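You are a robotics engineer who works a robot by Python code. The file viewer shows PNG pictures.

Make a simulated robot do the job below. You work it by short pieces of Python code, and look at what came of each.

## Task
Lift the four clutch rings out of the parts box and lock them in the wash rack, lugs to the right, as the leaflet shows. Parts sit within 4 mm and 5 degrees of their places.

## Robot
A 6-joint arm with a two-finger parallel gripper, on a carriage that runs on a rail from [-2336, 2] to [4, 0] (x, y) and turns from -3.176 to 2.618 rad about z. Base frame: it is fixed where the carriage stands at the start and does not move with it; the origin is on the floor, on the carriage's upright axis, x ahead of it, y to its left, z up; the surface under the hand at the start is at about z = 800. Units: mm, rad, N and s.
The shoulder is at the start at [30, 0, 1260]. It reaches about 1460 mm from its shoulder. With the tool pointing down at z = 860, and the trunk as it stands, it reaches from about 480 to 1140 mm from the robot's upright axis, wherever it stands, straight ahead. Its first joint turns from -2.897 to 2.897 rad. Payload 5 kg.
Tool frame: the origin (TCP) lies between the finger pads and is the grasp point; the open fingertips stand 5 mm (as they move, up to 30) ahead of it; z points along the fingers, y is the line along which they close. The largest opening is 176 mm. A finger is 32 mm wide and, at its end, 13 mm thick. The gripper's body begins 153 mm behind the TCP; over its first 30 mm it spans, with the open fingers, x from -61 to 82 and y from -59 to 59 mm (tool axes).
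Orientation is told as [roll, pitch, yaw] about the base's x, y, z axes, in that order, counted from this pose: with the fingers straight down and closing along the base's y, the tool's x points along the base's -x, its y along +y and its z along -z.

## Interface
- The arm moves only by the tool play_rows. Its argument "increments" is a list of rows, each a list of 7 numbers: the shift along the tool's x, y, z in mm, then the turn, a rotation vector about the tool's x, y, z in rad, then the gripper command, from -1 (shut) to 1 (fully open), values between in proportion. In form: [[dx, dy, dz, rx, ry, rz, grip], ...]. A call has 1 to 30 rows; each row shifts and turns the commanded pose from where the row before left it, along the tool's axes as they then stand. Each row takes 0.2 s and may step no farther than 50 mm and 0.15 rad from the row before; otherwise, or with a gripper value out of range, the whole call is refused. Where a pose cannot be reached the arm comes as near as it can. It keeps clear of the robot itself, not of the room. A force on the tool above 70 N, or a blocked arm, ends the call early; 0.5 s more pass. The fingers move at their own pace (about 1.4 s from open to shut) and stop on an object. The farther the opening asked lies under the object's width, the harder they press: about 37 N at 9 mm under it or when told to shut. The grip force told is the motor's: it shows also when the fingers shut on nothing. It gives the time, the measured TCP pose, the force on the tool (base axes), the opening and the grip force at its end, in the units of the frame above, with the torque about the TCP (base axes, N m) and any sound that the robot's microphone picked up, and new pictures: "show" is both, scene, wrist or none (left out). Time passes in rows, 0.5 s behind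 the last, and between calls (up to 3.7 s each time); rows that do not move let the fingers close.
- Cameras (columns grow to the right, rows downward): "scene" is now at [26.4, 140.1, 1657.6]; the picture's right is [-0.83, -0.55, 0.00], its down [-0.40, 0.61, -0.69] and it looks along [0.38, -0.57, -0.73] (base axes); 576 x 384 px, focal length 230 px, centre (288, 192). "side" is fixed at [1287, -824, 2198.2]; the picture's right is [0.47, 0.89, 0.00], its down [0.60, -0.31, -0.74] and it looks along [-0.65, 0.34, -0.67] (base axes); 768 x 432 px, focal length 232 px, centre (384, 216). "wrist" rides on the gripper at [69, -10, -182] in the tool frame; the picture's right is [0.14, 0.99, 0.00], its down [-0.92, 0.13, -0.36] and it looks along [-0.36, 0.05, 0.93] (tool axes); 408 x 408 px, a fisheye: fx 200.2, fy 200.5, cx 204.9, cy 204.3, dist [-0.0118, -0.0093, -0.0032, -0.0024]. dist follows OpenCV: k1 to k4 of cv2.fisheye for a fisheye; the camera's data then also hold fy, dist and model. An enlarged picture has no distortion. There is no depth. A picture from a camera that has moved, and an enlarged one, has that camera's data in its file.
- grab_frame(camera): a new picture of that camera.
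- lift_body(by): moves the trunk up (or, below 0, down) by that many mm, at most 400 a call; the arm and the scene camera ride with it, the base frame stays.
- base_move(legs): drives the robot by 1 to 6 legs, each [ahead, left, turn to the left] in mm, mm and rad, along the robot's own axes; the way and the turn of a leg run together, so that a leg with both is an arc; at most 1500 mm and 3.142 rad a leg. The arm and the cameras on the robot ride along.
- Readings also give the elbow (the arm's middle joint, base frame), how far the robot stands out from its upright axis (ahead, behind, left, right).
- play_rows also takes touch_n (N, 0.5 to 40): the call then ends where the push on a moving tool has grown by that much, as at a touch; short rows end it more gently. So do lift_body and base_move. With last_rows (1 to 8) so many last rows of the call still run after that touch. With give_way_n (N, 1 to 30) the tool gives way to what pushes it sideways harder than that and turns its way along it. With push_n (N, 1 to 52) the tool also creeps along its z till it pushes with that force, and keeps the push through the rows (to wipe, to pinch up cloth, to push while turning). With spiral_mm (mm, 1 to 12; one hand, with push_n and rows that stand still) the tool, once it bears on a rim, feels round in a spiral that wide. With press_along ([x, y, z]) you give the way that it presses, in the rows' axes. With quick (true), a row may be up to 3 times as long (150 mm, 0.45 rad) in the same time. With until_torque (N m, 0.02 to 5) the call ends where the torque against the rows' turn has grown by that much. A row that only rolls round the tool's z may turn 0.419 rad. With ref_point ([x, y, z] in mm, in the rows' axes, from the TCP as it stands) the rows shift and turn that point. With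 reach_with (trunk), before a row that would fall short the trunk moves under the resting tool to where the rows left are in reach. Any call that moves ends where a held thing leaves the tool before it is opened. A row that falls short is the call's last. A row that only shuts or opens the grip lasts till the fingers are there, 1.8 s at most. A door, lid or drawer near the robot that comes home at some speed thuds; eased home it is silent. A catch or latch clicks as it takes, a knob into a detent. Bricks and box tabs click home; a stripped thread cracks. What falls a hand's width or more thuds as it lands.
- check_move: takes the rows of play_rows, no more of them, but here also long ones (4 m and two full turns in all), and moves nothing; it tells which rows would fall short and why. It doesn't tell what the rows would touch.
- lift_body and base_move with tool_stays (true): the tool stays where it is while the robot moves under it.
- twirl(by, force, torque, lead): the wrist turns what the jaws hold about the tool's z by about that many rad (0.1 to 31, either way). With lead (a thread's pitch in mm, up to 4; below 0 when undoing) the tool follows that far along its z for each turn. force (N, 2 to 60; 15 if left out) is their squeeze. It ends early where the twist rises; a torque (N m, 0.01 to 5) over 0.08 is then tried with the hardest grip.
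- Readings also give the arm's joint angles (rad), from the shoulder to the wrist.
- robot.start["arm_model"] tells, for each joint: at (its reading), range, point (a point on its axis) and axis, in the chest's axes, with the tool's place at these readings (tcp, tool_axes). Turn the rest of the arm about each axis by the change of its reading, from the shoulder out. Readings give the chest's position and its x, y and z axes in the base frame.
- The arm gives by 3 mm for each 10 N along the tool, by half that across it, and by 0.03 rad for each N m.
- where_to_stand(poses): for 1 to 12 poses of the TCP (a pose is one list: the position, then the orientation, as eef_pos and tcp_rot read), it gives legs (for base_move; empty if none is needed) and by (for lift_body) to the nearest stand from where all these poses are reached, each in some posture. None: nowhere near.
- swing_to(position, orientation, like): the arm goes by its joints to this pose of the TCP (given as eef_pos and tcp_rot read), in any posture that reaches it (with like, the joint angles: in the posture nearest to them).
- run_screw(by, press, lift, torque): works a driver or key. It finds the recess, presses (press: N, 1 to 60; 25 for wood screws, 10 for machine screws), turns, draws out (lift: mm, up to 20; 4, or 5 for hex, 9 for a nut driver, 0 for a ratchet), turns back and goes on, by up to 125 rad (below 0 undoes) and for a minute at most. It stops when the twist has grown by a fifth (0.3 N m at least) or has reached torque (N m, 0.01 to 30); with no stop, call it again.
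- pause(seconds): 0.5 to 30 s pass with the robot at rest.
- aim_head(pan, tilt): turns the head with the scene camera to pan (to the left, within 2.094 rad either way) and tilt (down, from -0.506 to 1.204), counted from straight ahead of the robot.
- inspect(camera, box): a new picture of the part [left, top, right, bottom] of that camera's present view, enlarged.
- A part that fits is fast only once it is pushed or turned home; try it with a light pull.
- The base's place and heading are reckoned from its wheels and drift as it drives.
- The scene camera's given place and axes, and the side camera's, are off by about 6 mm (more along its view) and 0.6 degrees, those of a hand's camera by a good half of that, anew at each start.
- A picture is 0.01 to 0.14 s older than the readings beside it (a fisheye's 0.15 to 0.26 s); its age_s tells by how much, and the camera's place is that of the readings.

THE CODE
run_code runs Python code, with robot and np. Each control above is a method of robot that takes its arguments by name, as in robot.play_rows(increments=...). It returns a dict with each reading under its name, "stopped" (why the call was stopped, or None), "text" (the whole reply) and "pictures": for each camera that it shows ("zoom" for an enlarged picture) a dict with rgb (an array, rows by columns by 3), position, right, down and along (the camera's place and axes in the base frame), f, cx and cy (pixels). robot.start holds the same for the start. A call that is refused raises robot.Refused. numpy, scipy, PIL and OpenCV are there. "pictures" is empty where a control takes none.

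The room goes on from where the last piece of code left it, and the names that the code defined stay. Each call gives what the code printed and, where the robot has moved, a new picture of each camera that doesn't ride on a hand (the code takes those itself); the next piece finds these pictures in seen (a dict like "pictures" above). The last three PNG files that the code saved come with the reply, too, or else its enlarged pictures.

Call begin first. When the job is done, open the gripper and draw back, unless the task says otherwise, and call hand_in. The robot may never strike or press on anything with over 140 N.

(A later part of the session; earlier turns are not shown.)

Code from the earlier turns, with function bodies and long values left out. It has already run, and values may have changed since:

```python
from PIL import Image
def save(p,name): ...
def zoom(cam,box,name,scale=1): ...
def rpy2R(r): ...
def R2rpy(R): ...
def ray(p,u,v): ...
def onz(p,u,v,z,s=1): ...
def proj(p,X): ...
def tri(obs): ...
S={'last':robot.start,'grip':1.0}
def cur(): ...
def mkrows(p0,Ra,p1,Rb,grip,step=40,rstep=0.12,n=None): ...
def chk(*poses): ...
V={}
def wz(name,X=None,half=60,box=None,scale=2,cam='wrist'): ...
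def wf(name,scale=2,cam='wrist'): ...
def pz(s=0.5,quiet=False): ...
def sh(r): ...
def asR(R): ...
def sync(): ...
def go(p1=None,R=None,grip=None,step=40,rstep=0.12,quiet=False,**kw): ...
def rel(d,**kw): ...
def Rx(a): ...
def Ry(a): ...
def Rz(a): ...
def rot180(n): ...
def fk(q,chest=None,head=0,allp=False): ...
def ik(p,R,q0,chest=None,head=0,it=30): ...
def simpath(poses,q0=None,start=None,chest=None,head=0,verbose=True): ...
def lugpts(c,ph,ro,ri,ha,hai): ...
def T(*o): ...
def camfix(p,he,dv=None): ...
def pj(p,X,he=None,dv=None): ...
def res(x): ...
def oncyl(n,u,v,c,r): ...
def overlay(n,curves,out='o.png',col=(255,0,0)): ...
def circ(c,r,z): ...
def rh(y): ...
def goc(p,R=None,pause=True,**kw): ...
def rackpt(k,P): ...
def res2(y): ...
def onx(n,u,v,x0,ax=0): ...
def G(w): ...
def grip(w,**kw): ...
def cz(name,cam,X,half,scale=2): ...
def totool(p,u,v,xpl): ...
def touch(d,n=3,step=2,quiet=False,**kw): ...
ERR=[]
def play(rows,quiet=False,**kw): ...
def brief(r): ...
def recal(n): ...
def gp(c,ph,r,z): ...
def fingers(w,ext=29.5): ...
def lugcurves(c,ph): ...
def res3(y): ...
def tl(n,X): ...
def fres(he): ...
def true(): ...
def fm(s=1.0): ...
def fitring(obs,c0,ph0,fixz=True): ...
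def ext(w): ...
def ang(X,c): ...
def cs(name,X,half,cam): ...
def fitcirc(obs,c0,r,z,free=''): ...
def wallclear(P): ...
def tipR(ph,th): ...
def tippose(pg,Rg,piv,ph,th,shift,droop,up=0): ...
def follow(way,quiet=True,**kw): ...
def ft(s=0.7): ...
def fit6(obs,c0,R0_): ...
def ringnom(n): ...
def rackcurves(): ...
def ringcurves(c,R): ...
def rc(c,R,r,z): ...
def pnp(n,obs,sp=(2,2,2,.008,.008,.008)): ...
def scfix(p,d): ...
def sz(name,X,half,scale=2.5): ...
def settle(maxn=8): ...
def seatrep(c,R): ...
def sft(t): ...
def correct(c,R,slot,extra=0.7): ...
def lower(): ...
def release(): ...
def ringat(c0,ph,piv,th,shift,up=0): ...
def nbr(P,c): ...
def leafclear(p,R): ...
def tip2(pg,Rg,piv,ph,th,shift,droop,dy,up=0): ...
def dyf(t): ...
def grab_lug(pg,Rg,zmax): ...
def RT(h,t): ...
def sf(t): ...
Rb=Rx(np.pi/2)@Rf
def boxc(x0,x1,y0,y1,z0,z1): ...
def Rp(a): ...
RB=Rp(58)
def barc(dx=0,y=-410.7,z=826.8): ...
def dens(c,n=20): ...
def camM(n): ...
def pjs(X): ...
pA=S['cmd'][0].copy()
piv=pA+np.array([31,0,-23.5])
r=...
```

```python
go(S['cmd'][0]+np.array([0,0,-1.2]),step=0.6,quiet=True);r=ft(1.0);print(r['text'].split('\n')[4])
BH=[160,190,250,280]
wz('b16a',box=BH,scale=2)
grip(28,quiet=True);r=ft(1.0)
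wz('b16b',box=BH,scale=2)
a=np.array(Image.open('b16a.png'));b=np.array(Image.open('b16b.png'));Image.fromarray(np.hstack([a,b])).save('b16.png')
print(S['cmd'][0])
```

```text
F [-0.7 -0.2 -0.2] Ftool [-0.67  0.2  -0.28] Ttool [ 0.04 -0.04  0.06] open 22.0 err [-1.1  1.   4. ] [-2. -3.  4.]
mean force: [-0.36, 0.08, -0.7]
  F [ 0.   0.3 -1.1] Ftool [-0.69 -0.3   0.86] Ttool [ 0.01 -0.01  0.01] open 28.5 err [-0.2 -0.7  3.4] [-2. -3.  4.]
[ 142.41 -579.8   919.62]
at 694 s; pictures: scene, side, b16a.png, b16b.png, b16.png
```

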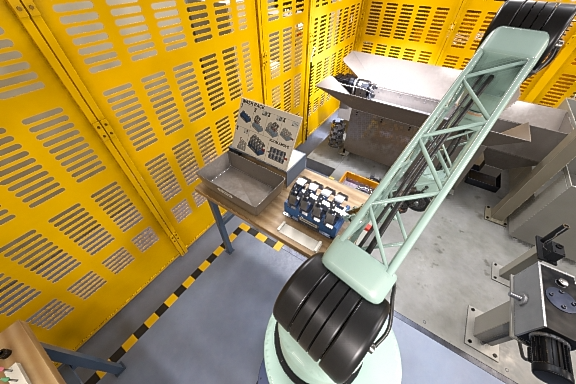

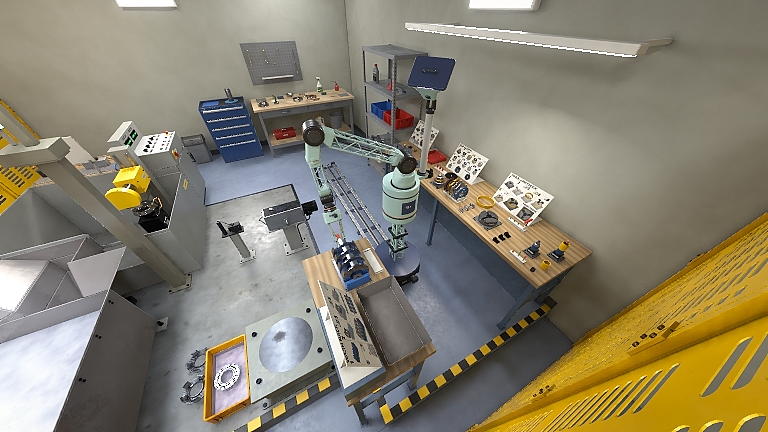

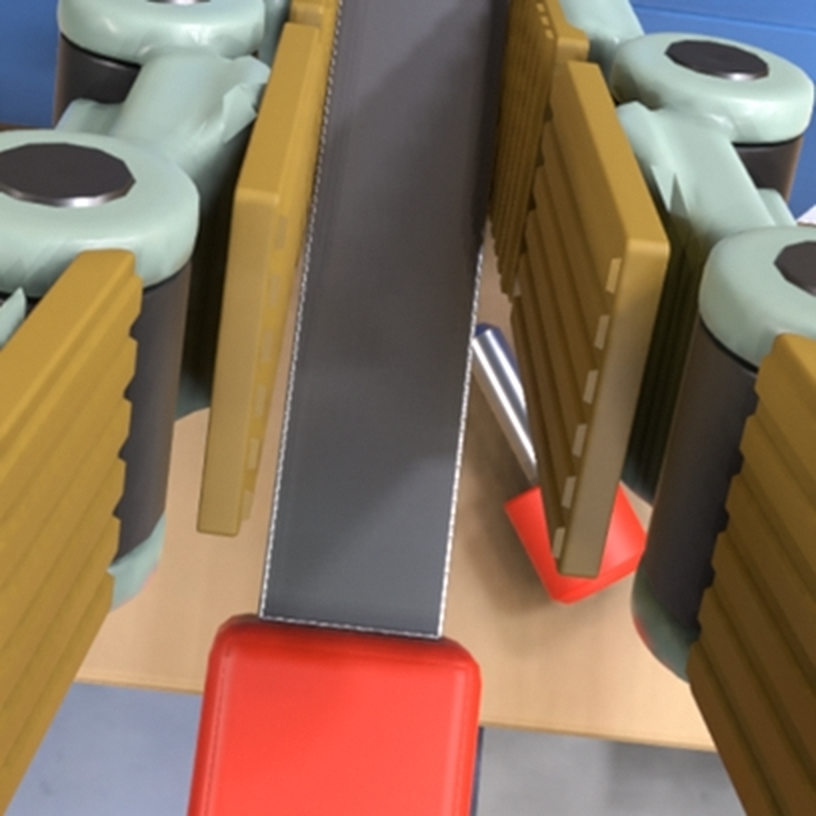

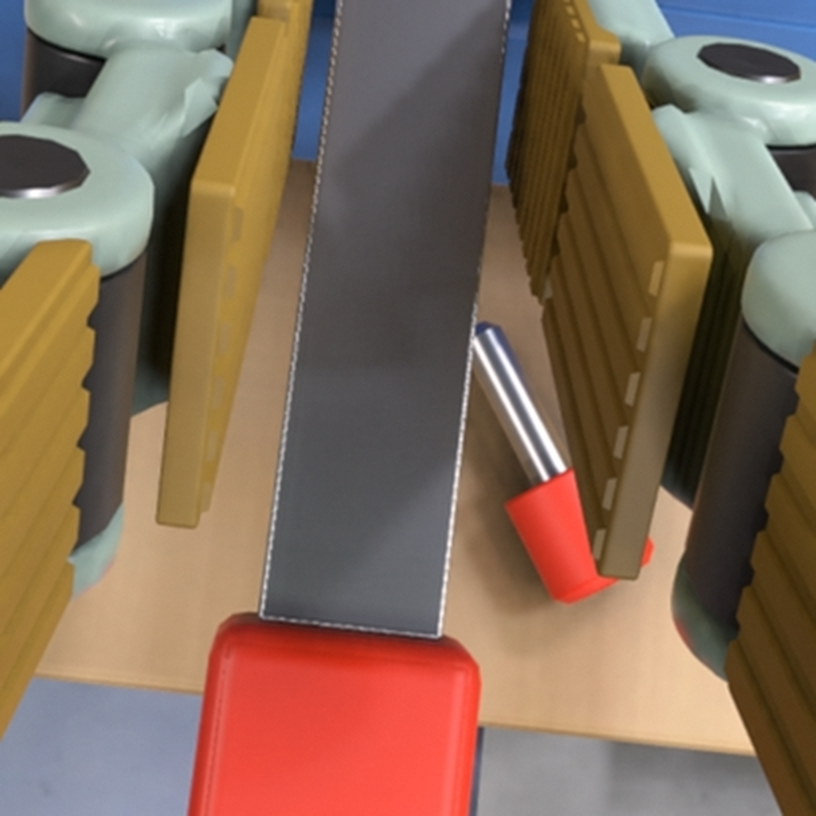

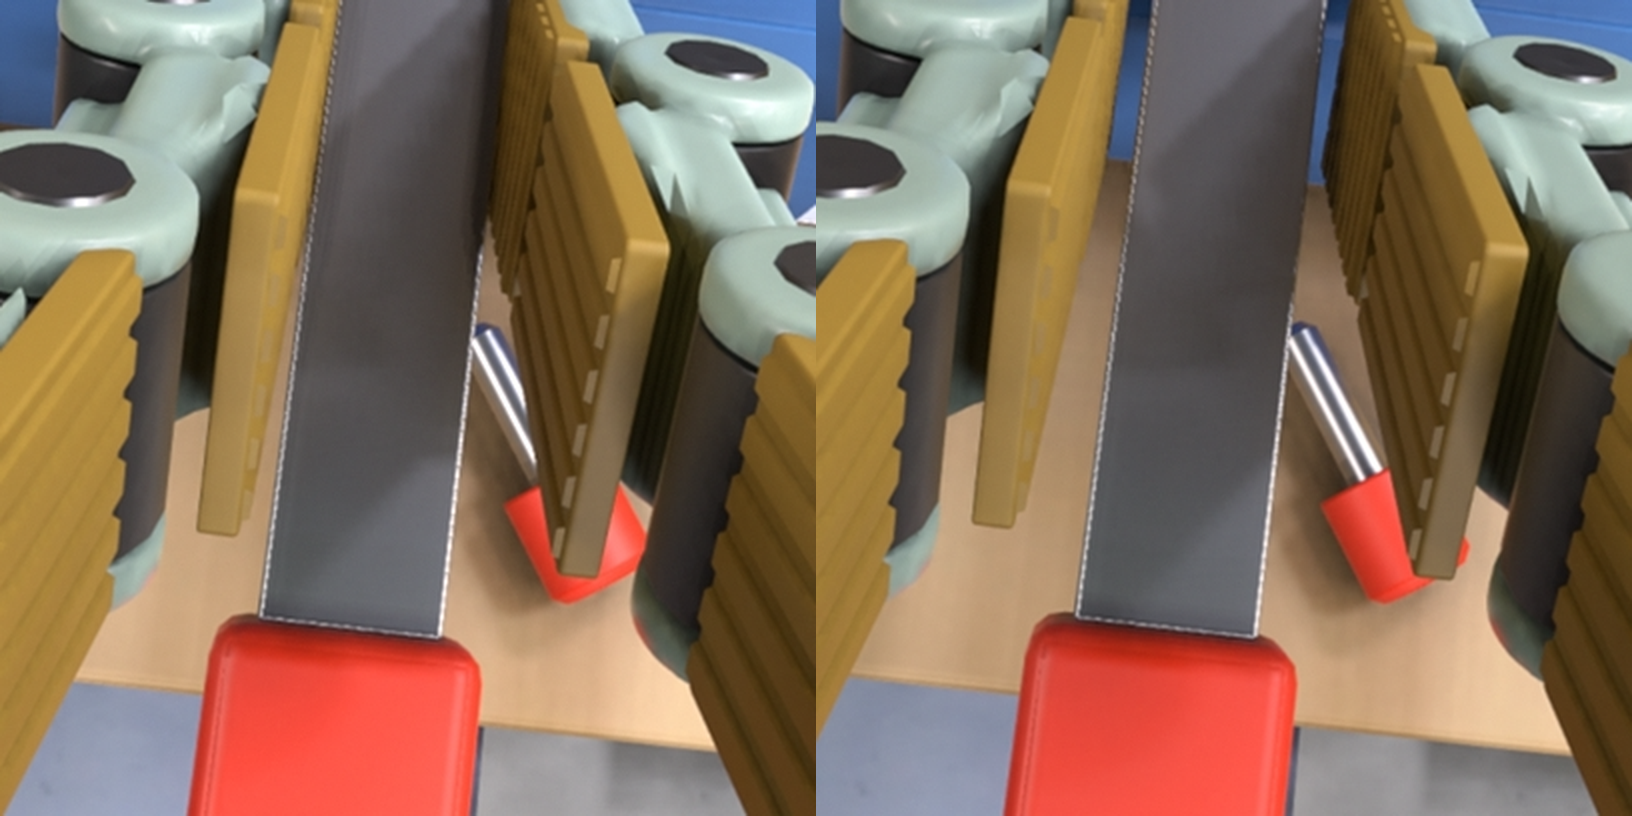

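```python
grip(52,quiet=True)
RH=Ry(-0.12)@Rb
ERR.clear()
follow([((120,-579.7,935),Rp(50)),((50,-579.7,925),Rp(25)),((35,-579.7,900),Rp(0))],step=12,rstep=0.06);ft()
goc((42,-579.7,890),RH,step=4,quiet=True);ft()
print(np.array(ERR))
wf('b17w');wz('b17',(300,-579.7,915),34,scale=3);overlay('b17',rackcurves(),'b17o.png')
sz('b17s',(100,-579.7,900),22,scale=2.5)
```

```text
F [ 1.3 -0.7 -0.7] Ftool [-0.69  0.7   1.3 ] Ttool [-0.01 -0.01  0.01] open 51.2 err [-0.4  1.   4.2] [-3. -3.  2.]
  F [ 0.3 -0.4  0.3] Ftool [0.26 0.4  0.33] Ttool [-0.02  0.   -0.01] open 51.2 err [-0.9  0.2  3.9] [-2. -3.  0.]
[[-2.1  -0.9   3.9  -4.48  5.11  1.59]
 [-0.9   0.2   3.8   0.54  3.2  -1.56]]
at 702 s; pictures: scene, side, b17.png, b17o.png, b17s.png
```

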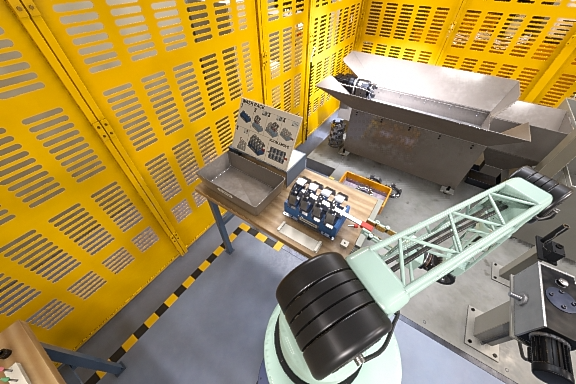

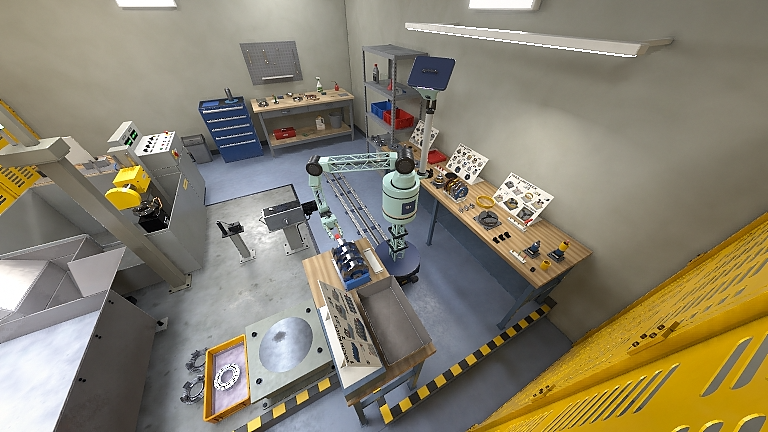

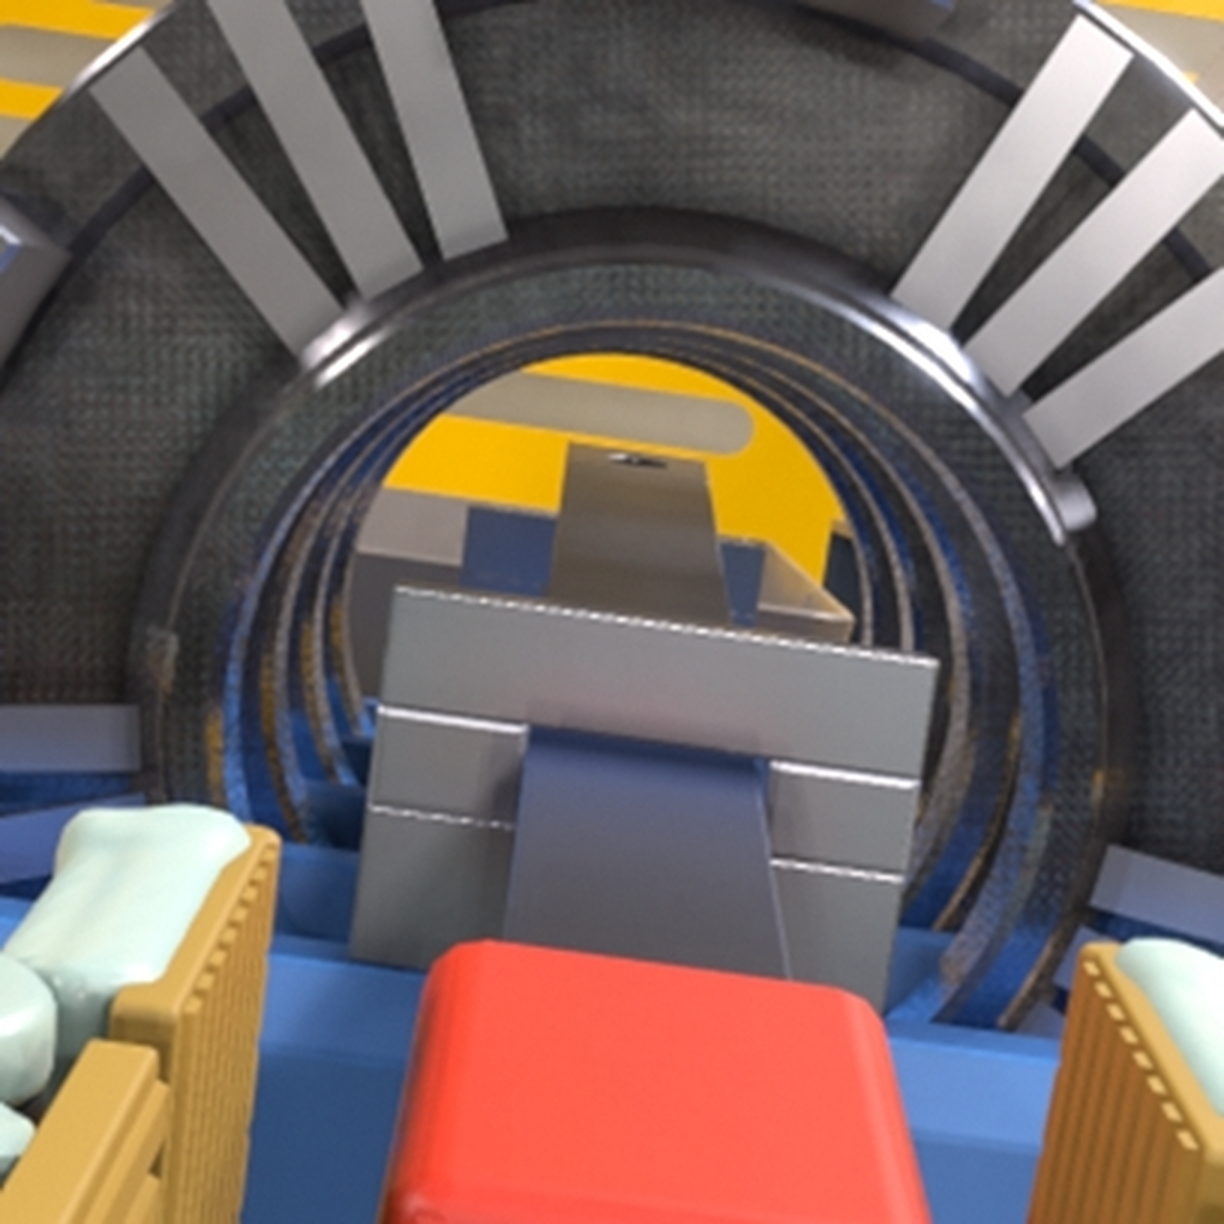

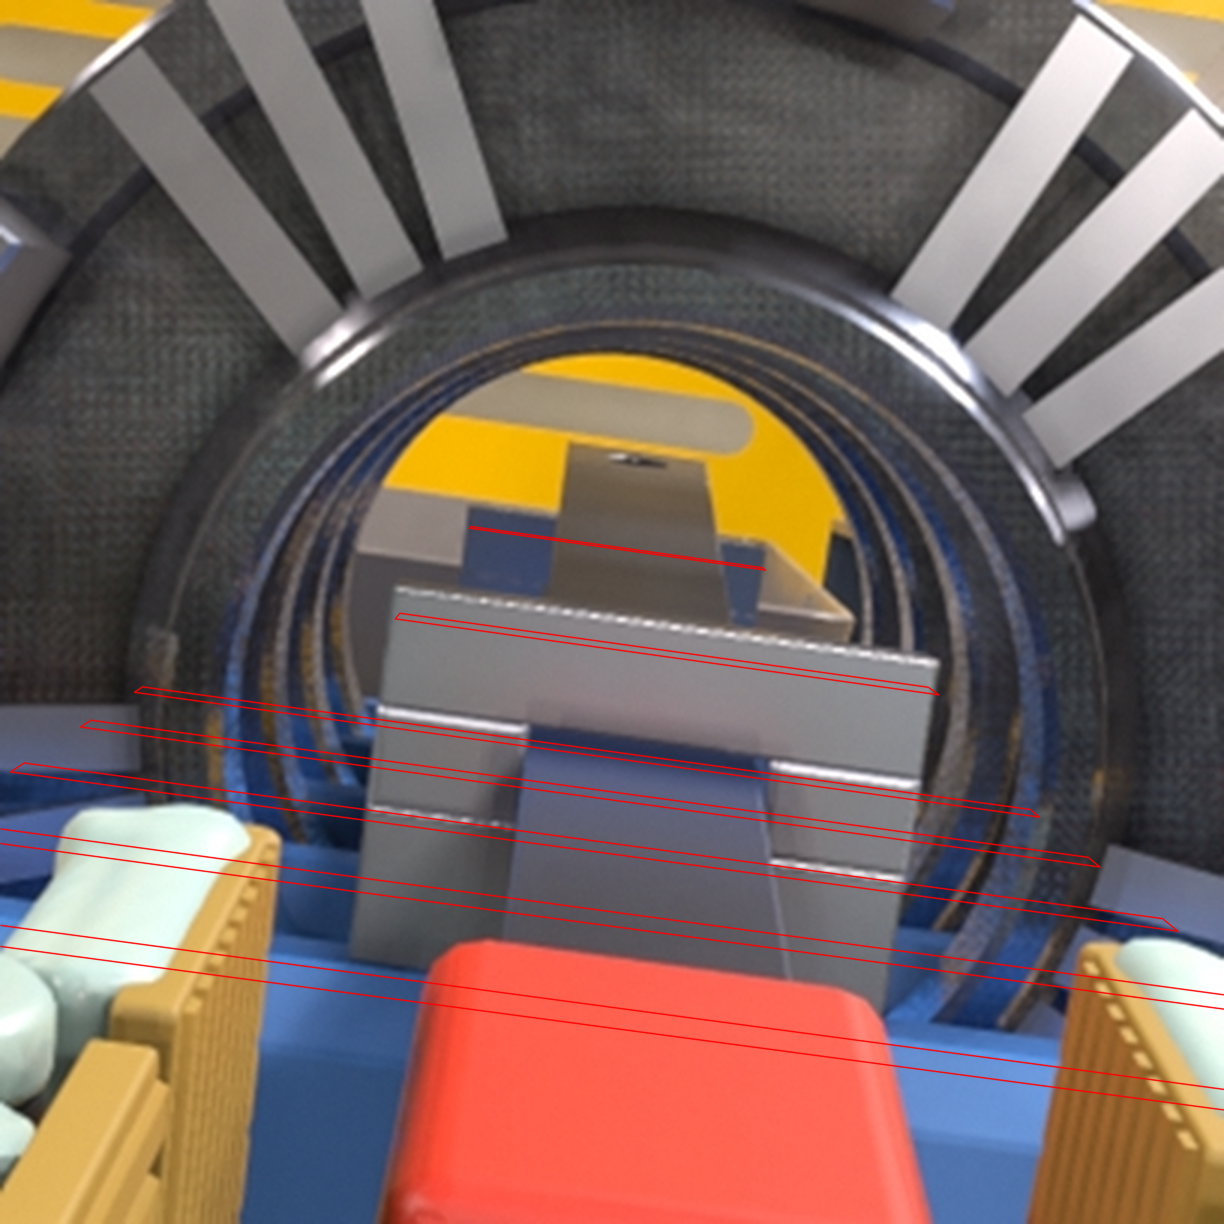

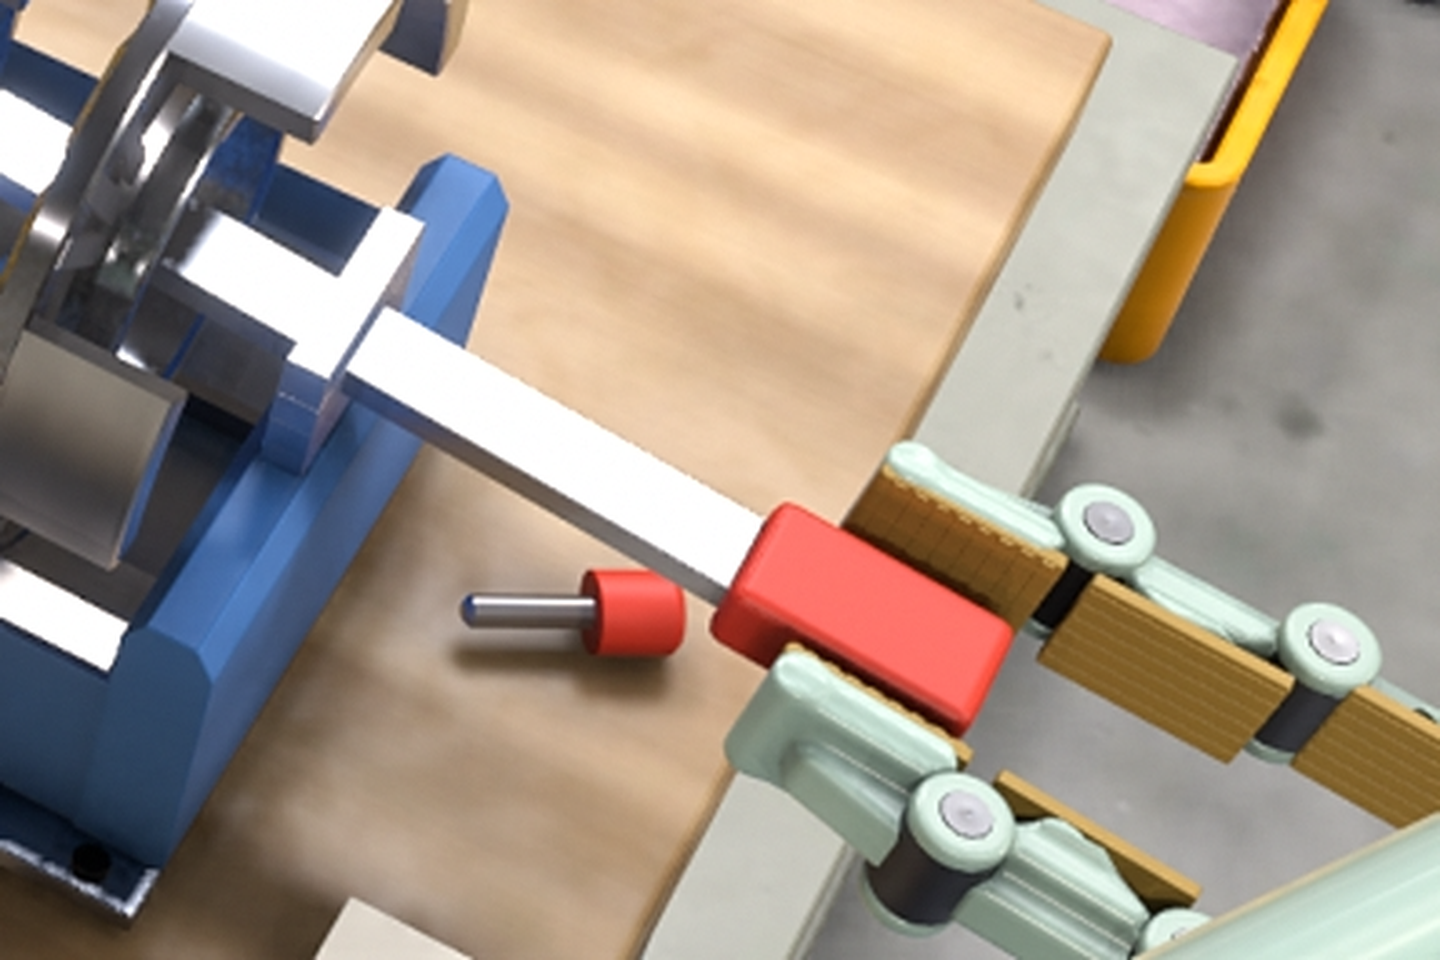

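```python
goc((52,-579.7,891.2),RH,step=3,quiet=True)
grip(37,quiet=True);grip(None,quiet=True);r=ft(1.0);print(r['text'].split('\n')[4])
pA=S['cmd'][0].copy();piv=pA+RH[:,2]*127
for th in (0.04,0.08,0.12):
    M=Ry(th);go(piv+M@(pA-piv),M@RH,step=1.5,rstep=0.012,quiet=True);r=ft(1.0);print(th,S['cmd'][0],r['text'].split('\n')[4])
wz('b18',(450,-579.7,910),17,scale=5);overlay('b18',rackcurves(),'b18o.png')
```

```text
F [0.4 0.1 0.4] Ftool [ 0.35 -0.1   0.44] Ttool [ 0.02 -0.01  0.03] open 32.2 err [-2.   0.5  4.4] [ 0. -3.  1.]
mean force: [0.06, 0.25, -0.28]
  F [-1.   0.2  0.1] Ftool [ 0.18 -0.2  -0.99] Ttool [-0.02  0.01 -0.01] open 32.2 err [-0.3  0.8  3.5] [-4. -2.  0.]
0.04 [  51.49 -579.7   896.25] mean force: [-0.36, -0.39, 0.17]
  F [ 0.5  0.7 -0.7] Ftool [-0.71 -0.7   0.47] Ttool [-0.   -0.01  0.08] open 32.2 err [-0.3  0.4  3.4] [-2. -6. -2.]
0.08 [  51.19 -579.7   901.32] mean force: [-0.21, -0.15, -0.17]
  F [ 0.1 -0.5 -0.7] Ftool [-0.7  0.5  0.1] Ttool [-0.01  0.01  0.02] open 32.2 err [-0.4  0.2  3.8] [-1. -0. -2.]
0.12 [  51.09 -579.7   906.4 ] mean force: [0.08, 0.04, -0.36]
at 713 s; pictures: scene, side
```

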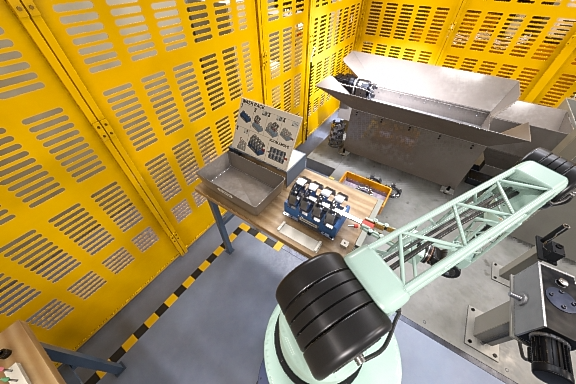

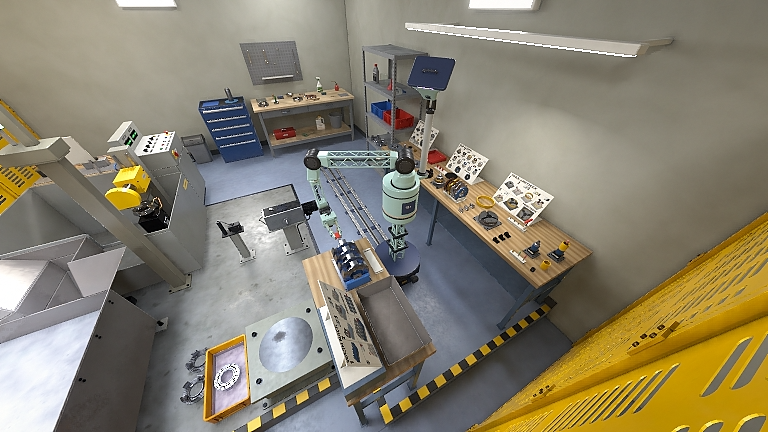

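```python
print(Image.open('b18.png').size)
wz('b18',(450,-579.7,910),17,scale=2.5);print(Image.open('b18.png').size)
```

```text
(2040, 2040)
(1020, 1020)
at 713 s; pictures: b18.png
```

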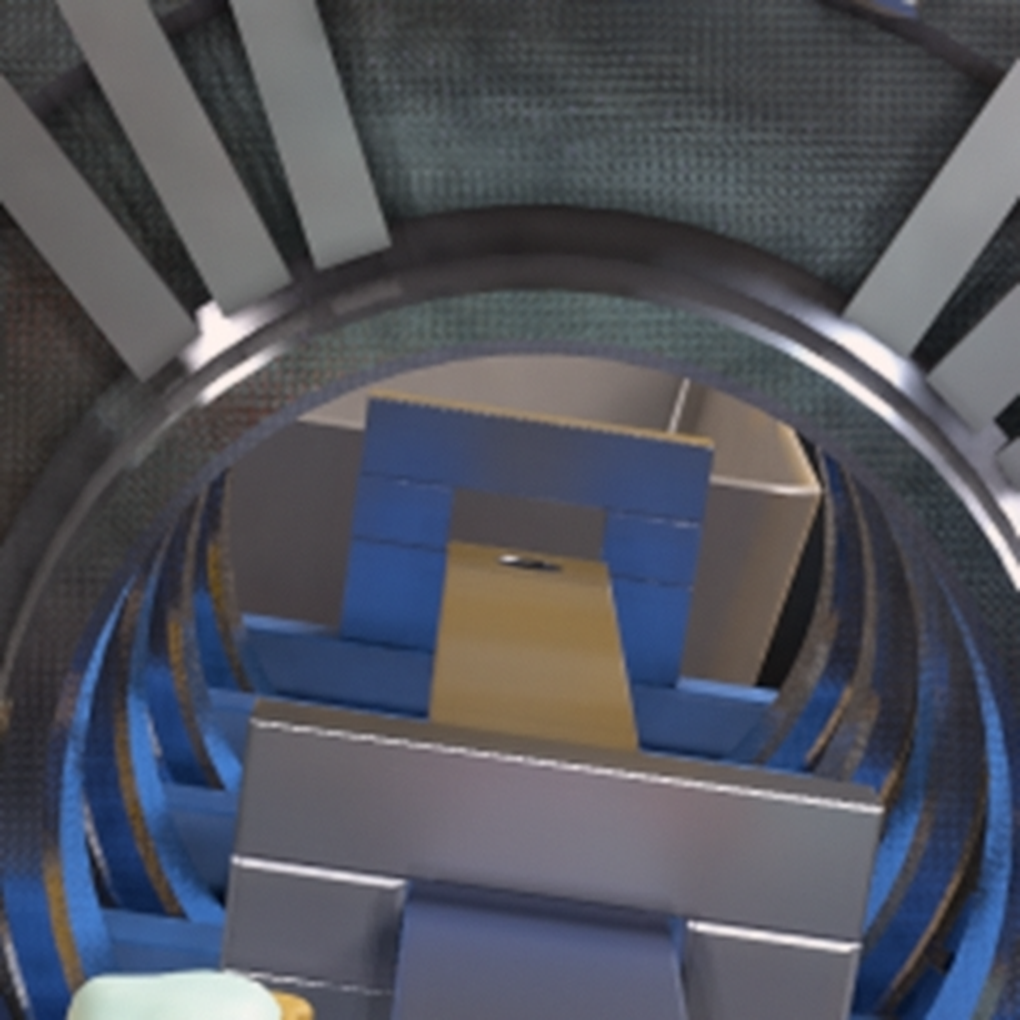

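```python
V['b18']['dv']=pnp('b18',{'LNm':(368,401),'LFm':(713,445),'RNm':(251,719),'RFm':(882,809)})
print('slot',[onx('b18',u,v,450.5).round(1) for u,v in((453,487),(605,507),(446,547),(608,577))])
xs=401.0
print('taper start',[onx('b18',u,v,xs).round(1) for u,v in((448,541),(608,561))])
print('right slot',[onx('b18',u,v,176.65).round(1) for u,v in((407,881),(686,920),(404,898),(682,935))])
```

```text
dv [-1.69  1.28 -1.58] [ 4.08  3.   -1.44] res [ 0. -3.  0.  3. -1.  1.  1. -1.]
slot [array([ 450.5, -567.9,  912.5]), array([ 450.5, -590.6,  912.7]), array([ 450.5, -568. ,  903.7]), array([ 450.5, -592.6,  902.7])]
taper start [array([ 401. , -568.1,  910.9]), array([ 401. , -590.1,  911.3])]
right slot [array([ 176.6, -568.1,  912.2]), array([ 176.6, -591.1,  912.1]), array([ 176.6, -568.1,  910.8]), array([ 176.6, -590.9,  910.9])]
at 713 s; pictures: none, as the robot has not moved
```

```python
for x in (82,105,130):
    r=touch((x-S['cmd'][0][0],0,0),n=6,step=3,quiet=True);r2=ft(1.0);print(S['cmd'][0],r2['text'].split('\n')[4])
    if r['stopped']:break
wz('b19',(400,-579.7,910),26,scale=2.5)
sz('b19s',(160,-579.7,900),18,scale=2.5)
```

```text
F [-0.9  0.  -0.1] Ftool [-0.11  0.   -0.9 ] Ttool [-0.03 -0.12  0.07] open 32.2 err [-0.7  0.9  3.8] [-5. -7. -1.]
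[  82.  -579.7  906.4] mean force: [-0.56, -0.67, -0.09]
  F [ 0.2  0.1 -3.6] Ftool [-3.6  -0.11  0.22] Ttool [ 0.03 -0.16  0.02] open 32.2 err [-0.   0.8  3.6] [-4. -7. -1.]
[ 105.  -579.7  906.4] mean force: [0.22, -0.23, -3.36]
  F [ 0.7 -0.6 -2.9] Ftool [-2.9   0.59  0.72] Ttool [-0.02 -0.11 -0.  ] open 32.2 err [-1.8  0.1  4.3] [-3. -5. -1.]
[ 130.  -579.7  906.4] mean force: [-0.07, 0.29, -3.14]
at 722 s; pictures: scene, side, b19.png, b19s.png
```

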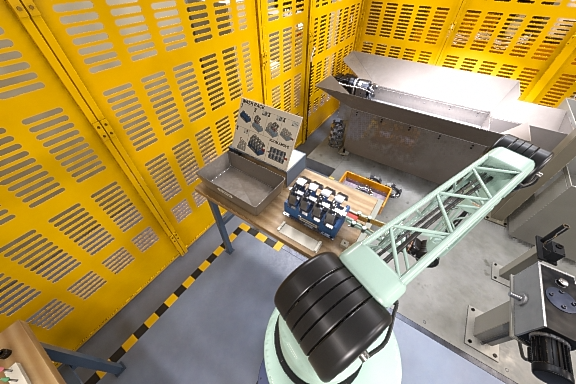

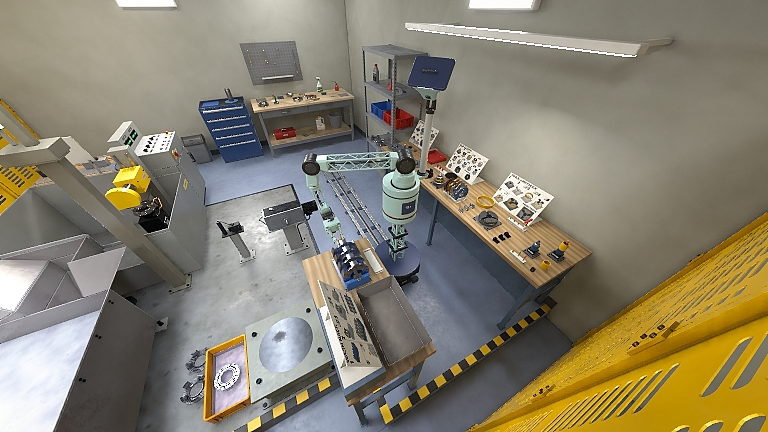

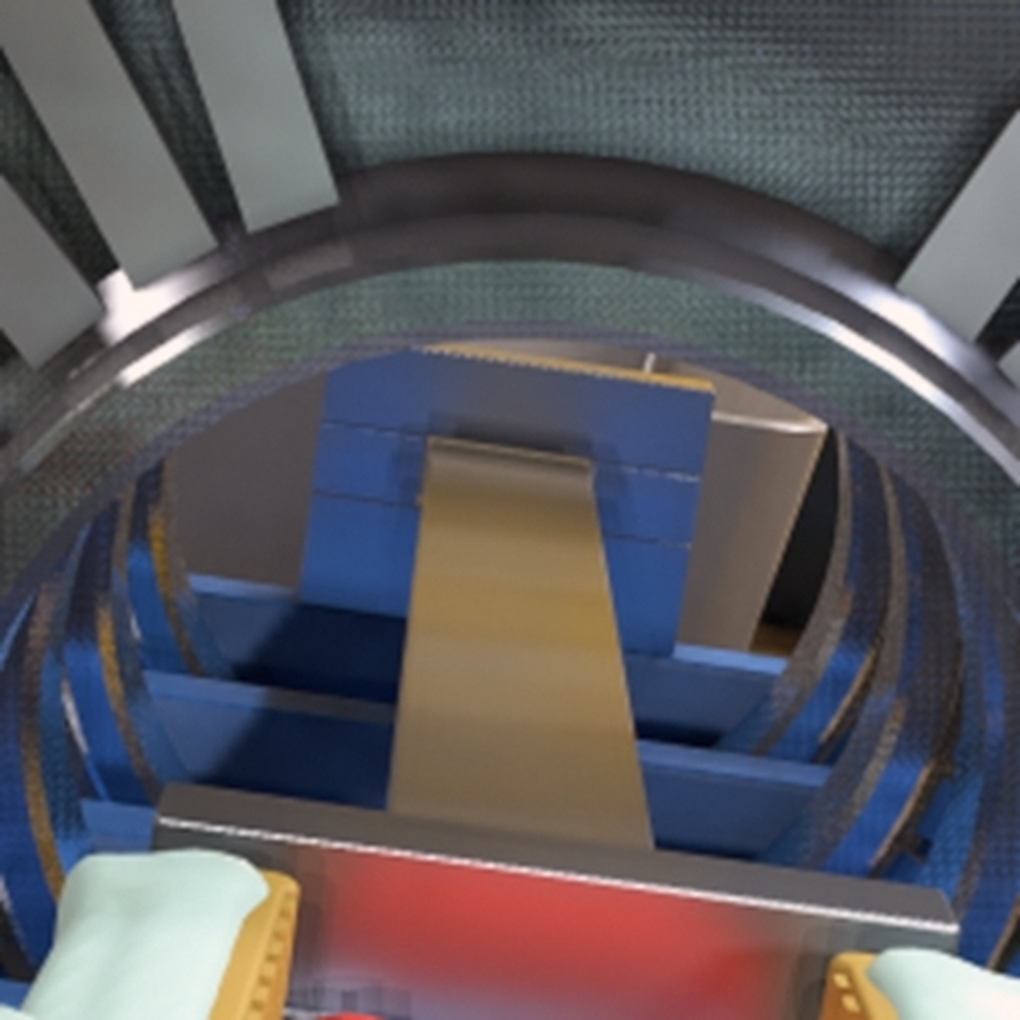

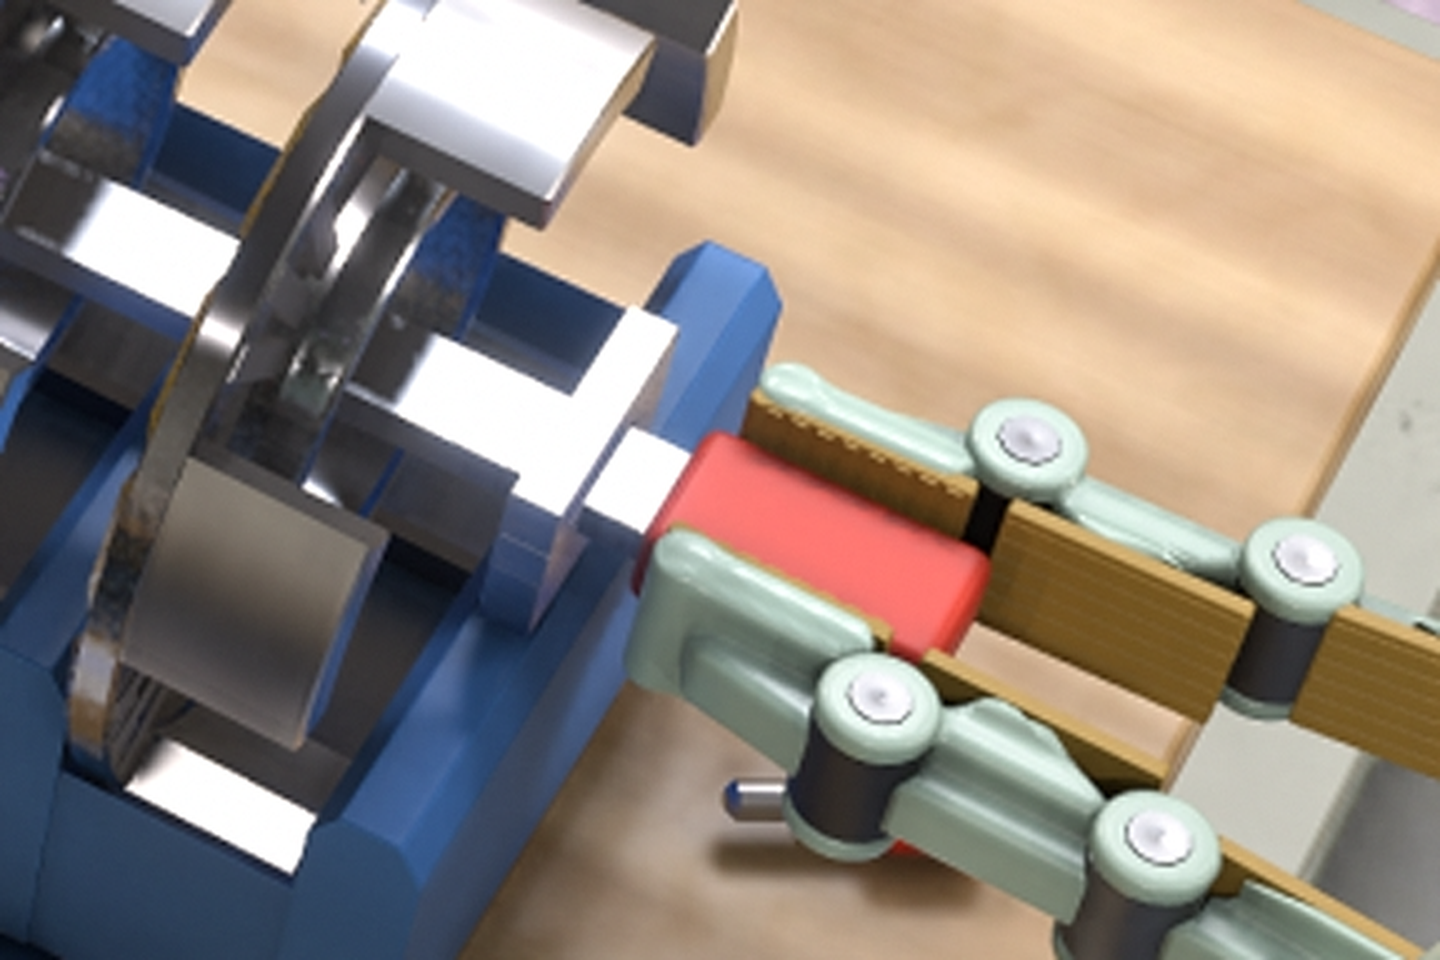

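```python
go(S['cmd'][0]+np.array([0,0,-0.5]),quiet=True)
r=touch((16,0,0),n=7,step=1,quiet=False);r2=ft(1.0);print(S['cmd'][0],r2['text'].split('\n')[4])
sz('b20s',(170,-579.7,905),14,scale=2.5)
wz('b20',(165,-579.7,915),34,scale=2.5)
```

```text
t 726.6 pos [141.1, -579.0, 909.8] err [0.1 0.7 3.9] [-1.  3. -3.] F [-2.4, -1.3, 0.6] T [0.02, 0.29, -0.05] open 32.2 gf 36.7 stop stopped in row 16: the force on the tool changed by as much as was ask
  F [-0.9 -0.4  0.2] Ftool [ 0.2  0.4 -0.9] Ttool [-0.01 -0.3   0.03] open 32.2 err [0.1 0.7 3.9] [-1. -4. -1.]
[ 140.96 -579.7   905.9 ] mean force: [-0.95, -0.22, -0.56]
at 728 s; pictures: scene, side, b20s.png, b20.png
```

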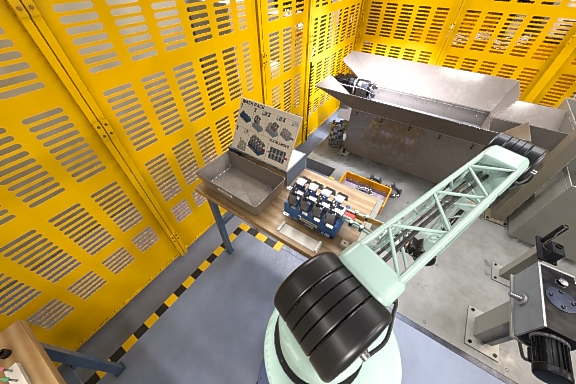

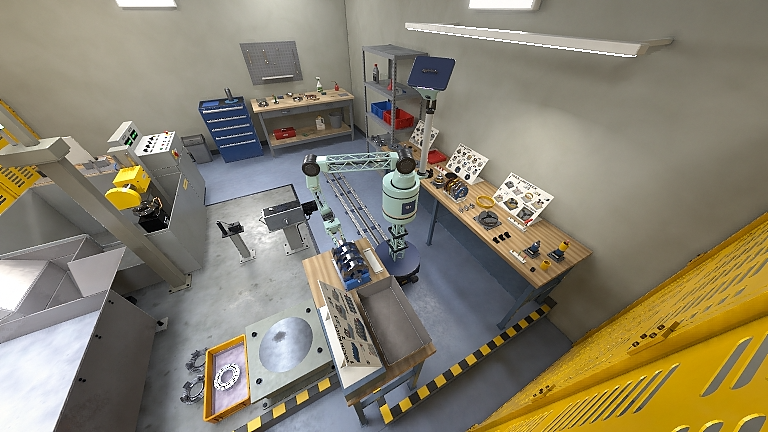

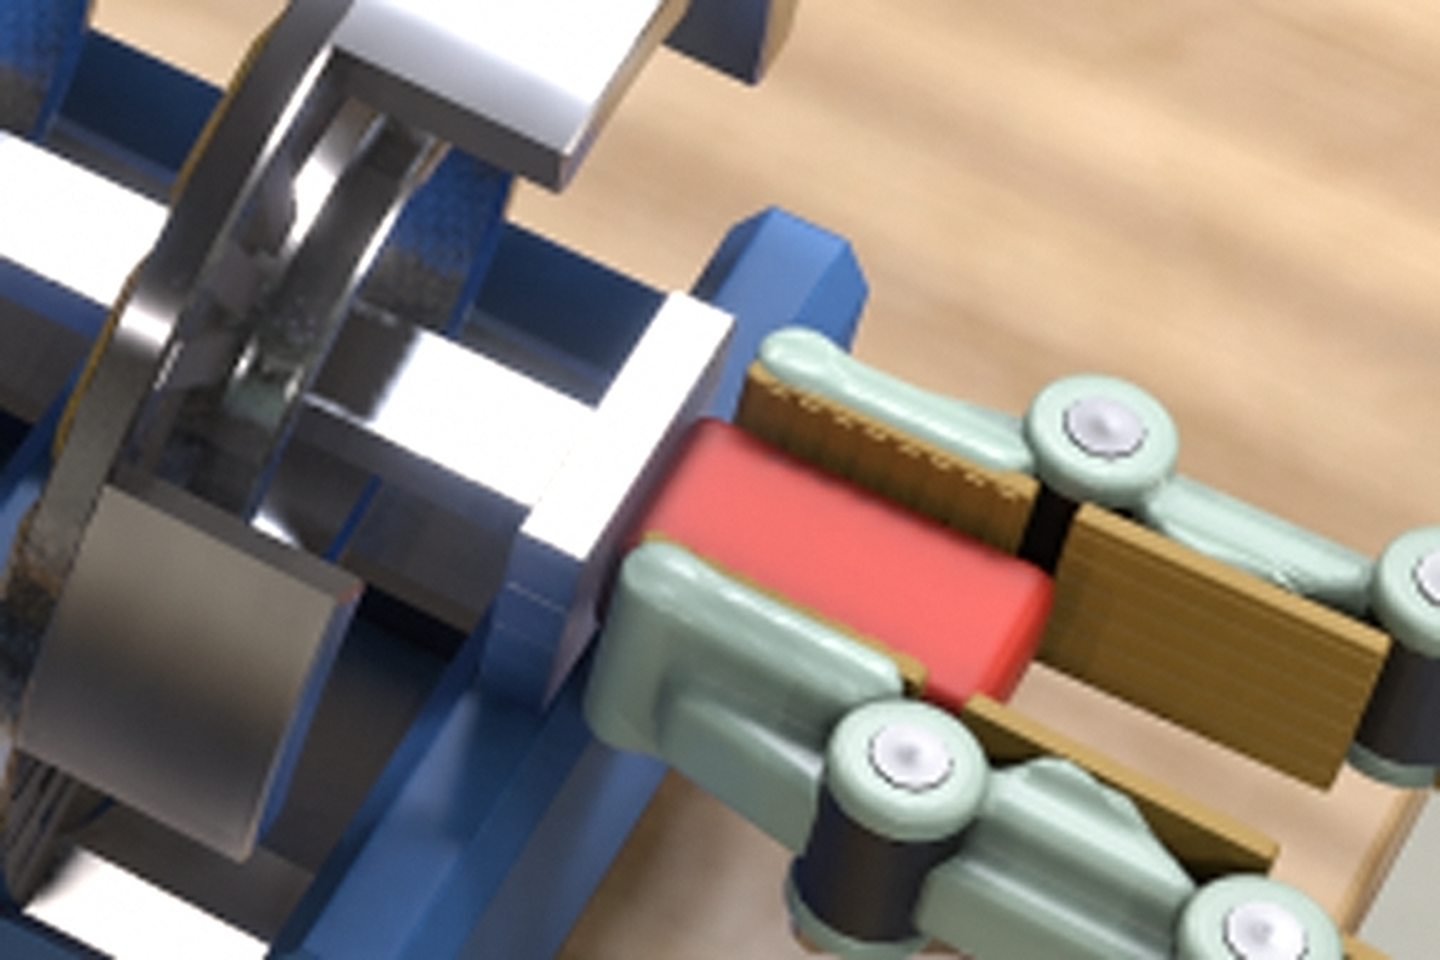

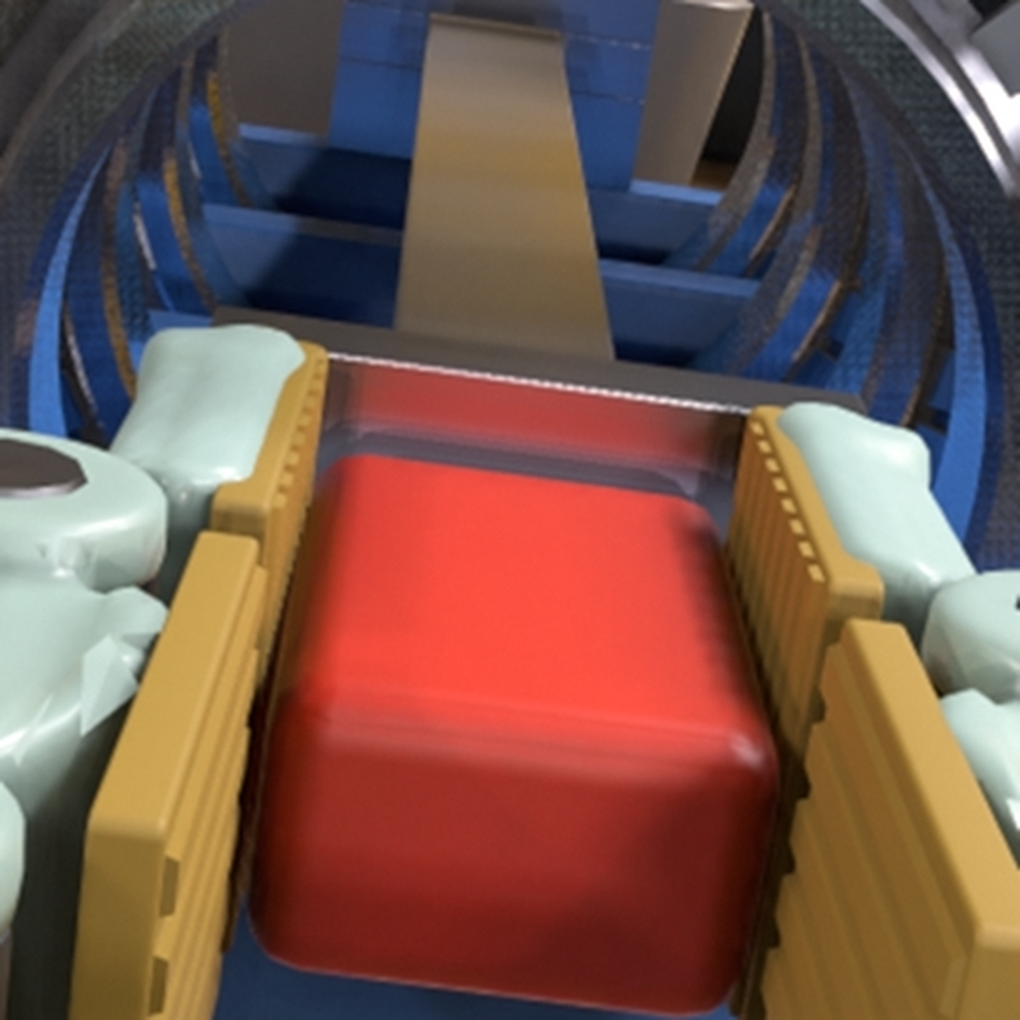

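```python
go(S['cmd'][0]+np.array([1,0,0]),quiet=True);r2=ft(1.0);print(r2['text'].split('\n')[4])
go(S['cmd'][0]+np.array([-0.5,0,0]),quiet=True)
grip(50,quiet=True);ft()
goc((60,-579.7,912),Rb,step=12,quiet=True)
follow([((60,-590,960),Rp(30)),((90,-620,960),Rp(60))],step=20,rstep=0.1);ft()
wz('p2',(125,-605,810),34,scale=2.5)
sz('p2s',(125,-605,810),10,scale=2.5)
wz('h2',(165,-579.7,915),40,scale=2.5)
```

```text
F [-4.   1.  -0.4] Ftool [-0.41 -0.99 -4.  ] Ttool [0.02 0.27 0.03] open 32.2 err [-0.9  0.7  3.9] [-1. -3. -1.]
mean force: [-3.83, 1.25, -0.32]
  F [-0.4 -0.5 -0.4] Ftool [-0.4  0.5 -0.4] Ttool [ 0.02 -0.02 -0.01] open 50.5 err [0.4 2.3 3. ] [-2. -3. -1.]
  F [ 0.8 -0.4 -0.3] Ftool [0.54 0.39 0.66] Ttool [-0.01 -0.01 -0.02] open 50.5 err [0.7 0.1 4.5] [-6. -1.  4.]
at 737 s; pictures: scene, side, p2.png, p2s.png, h2.png
```

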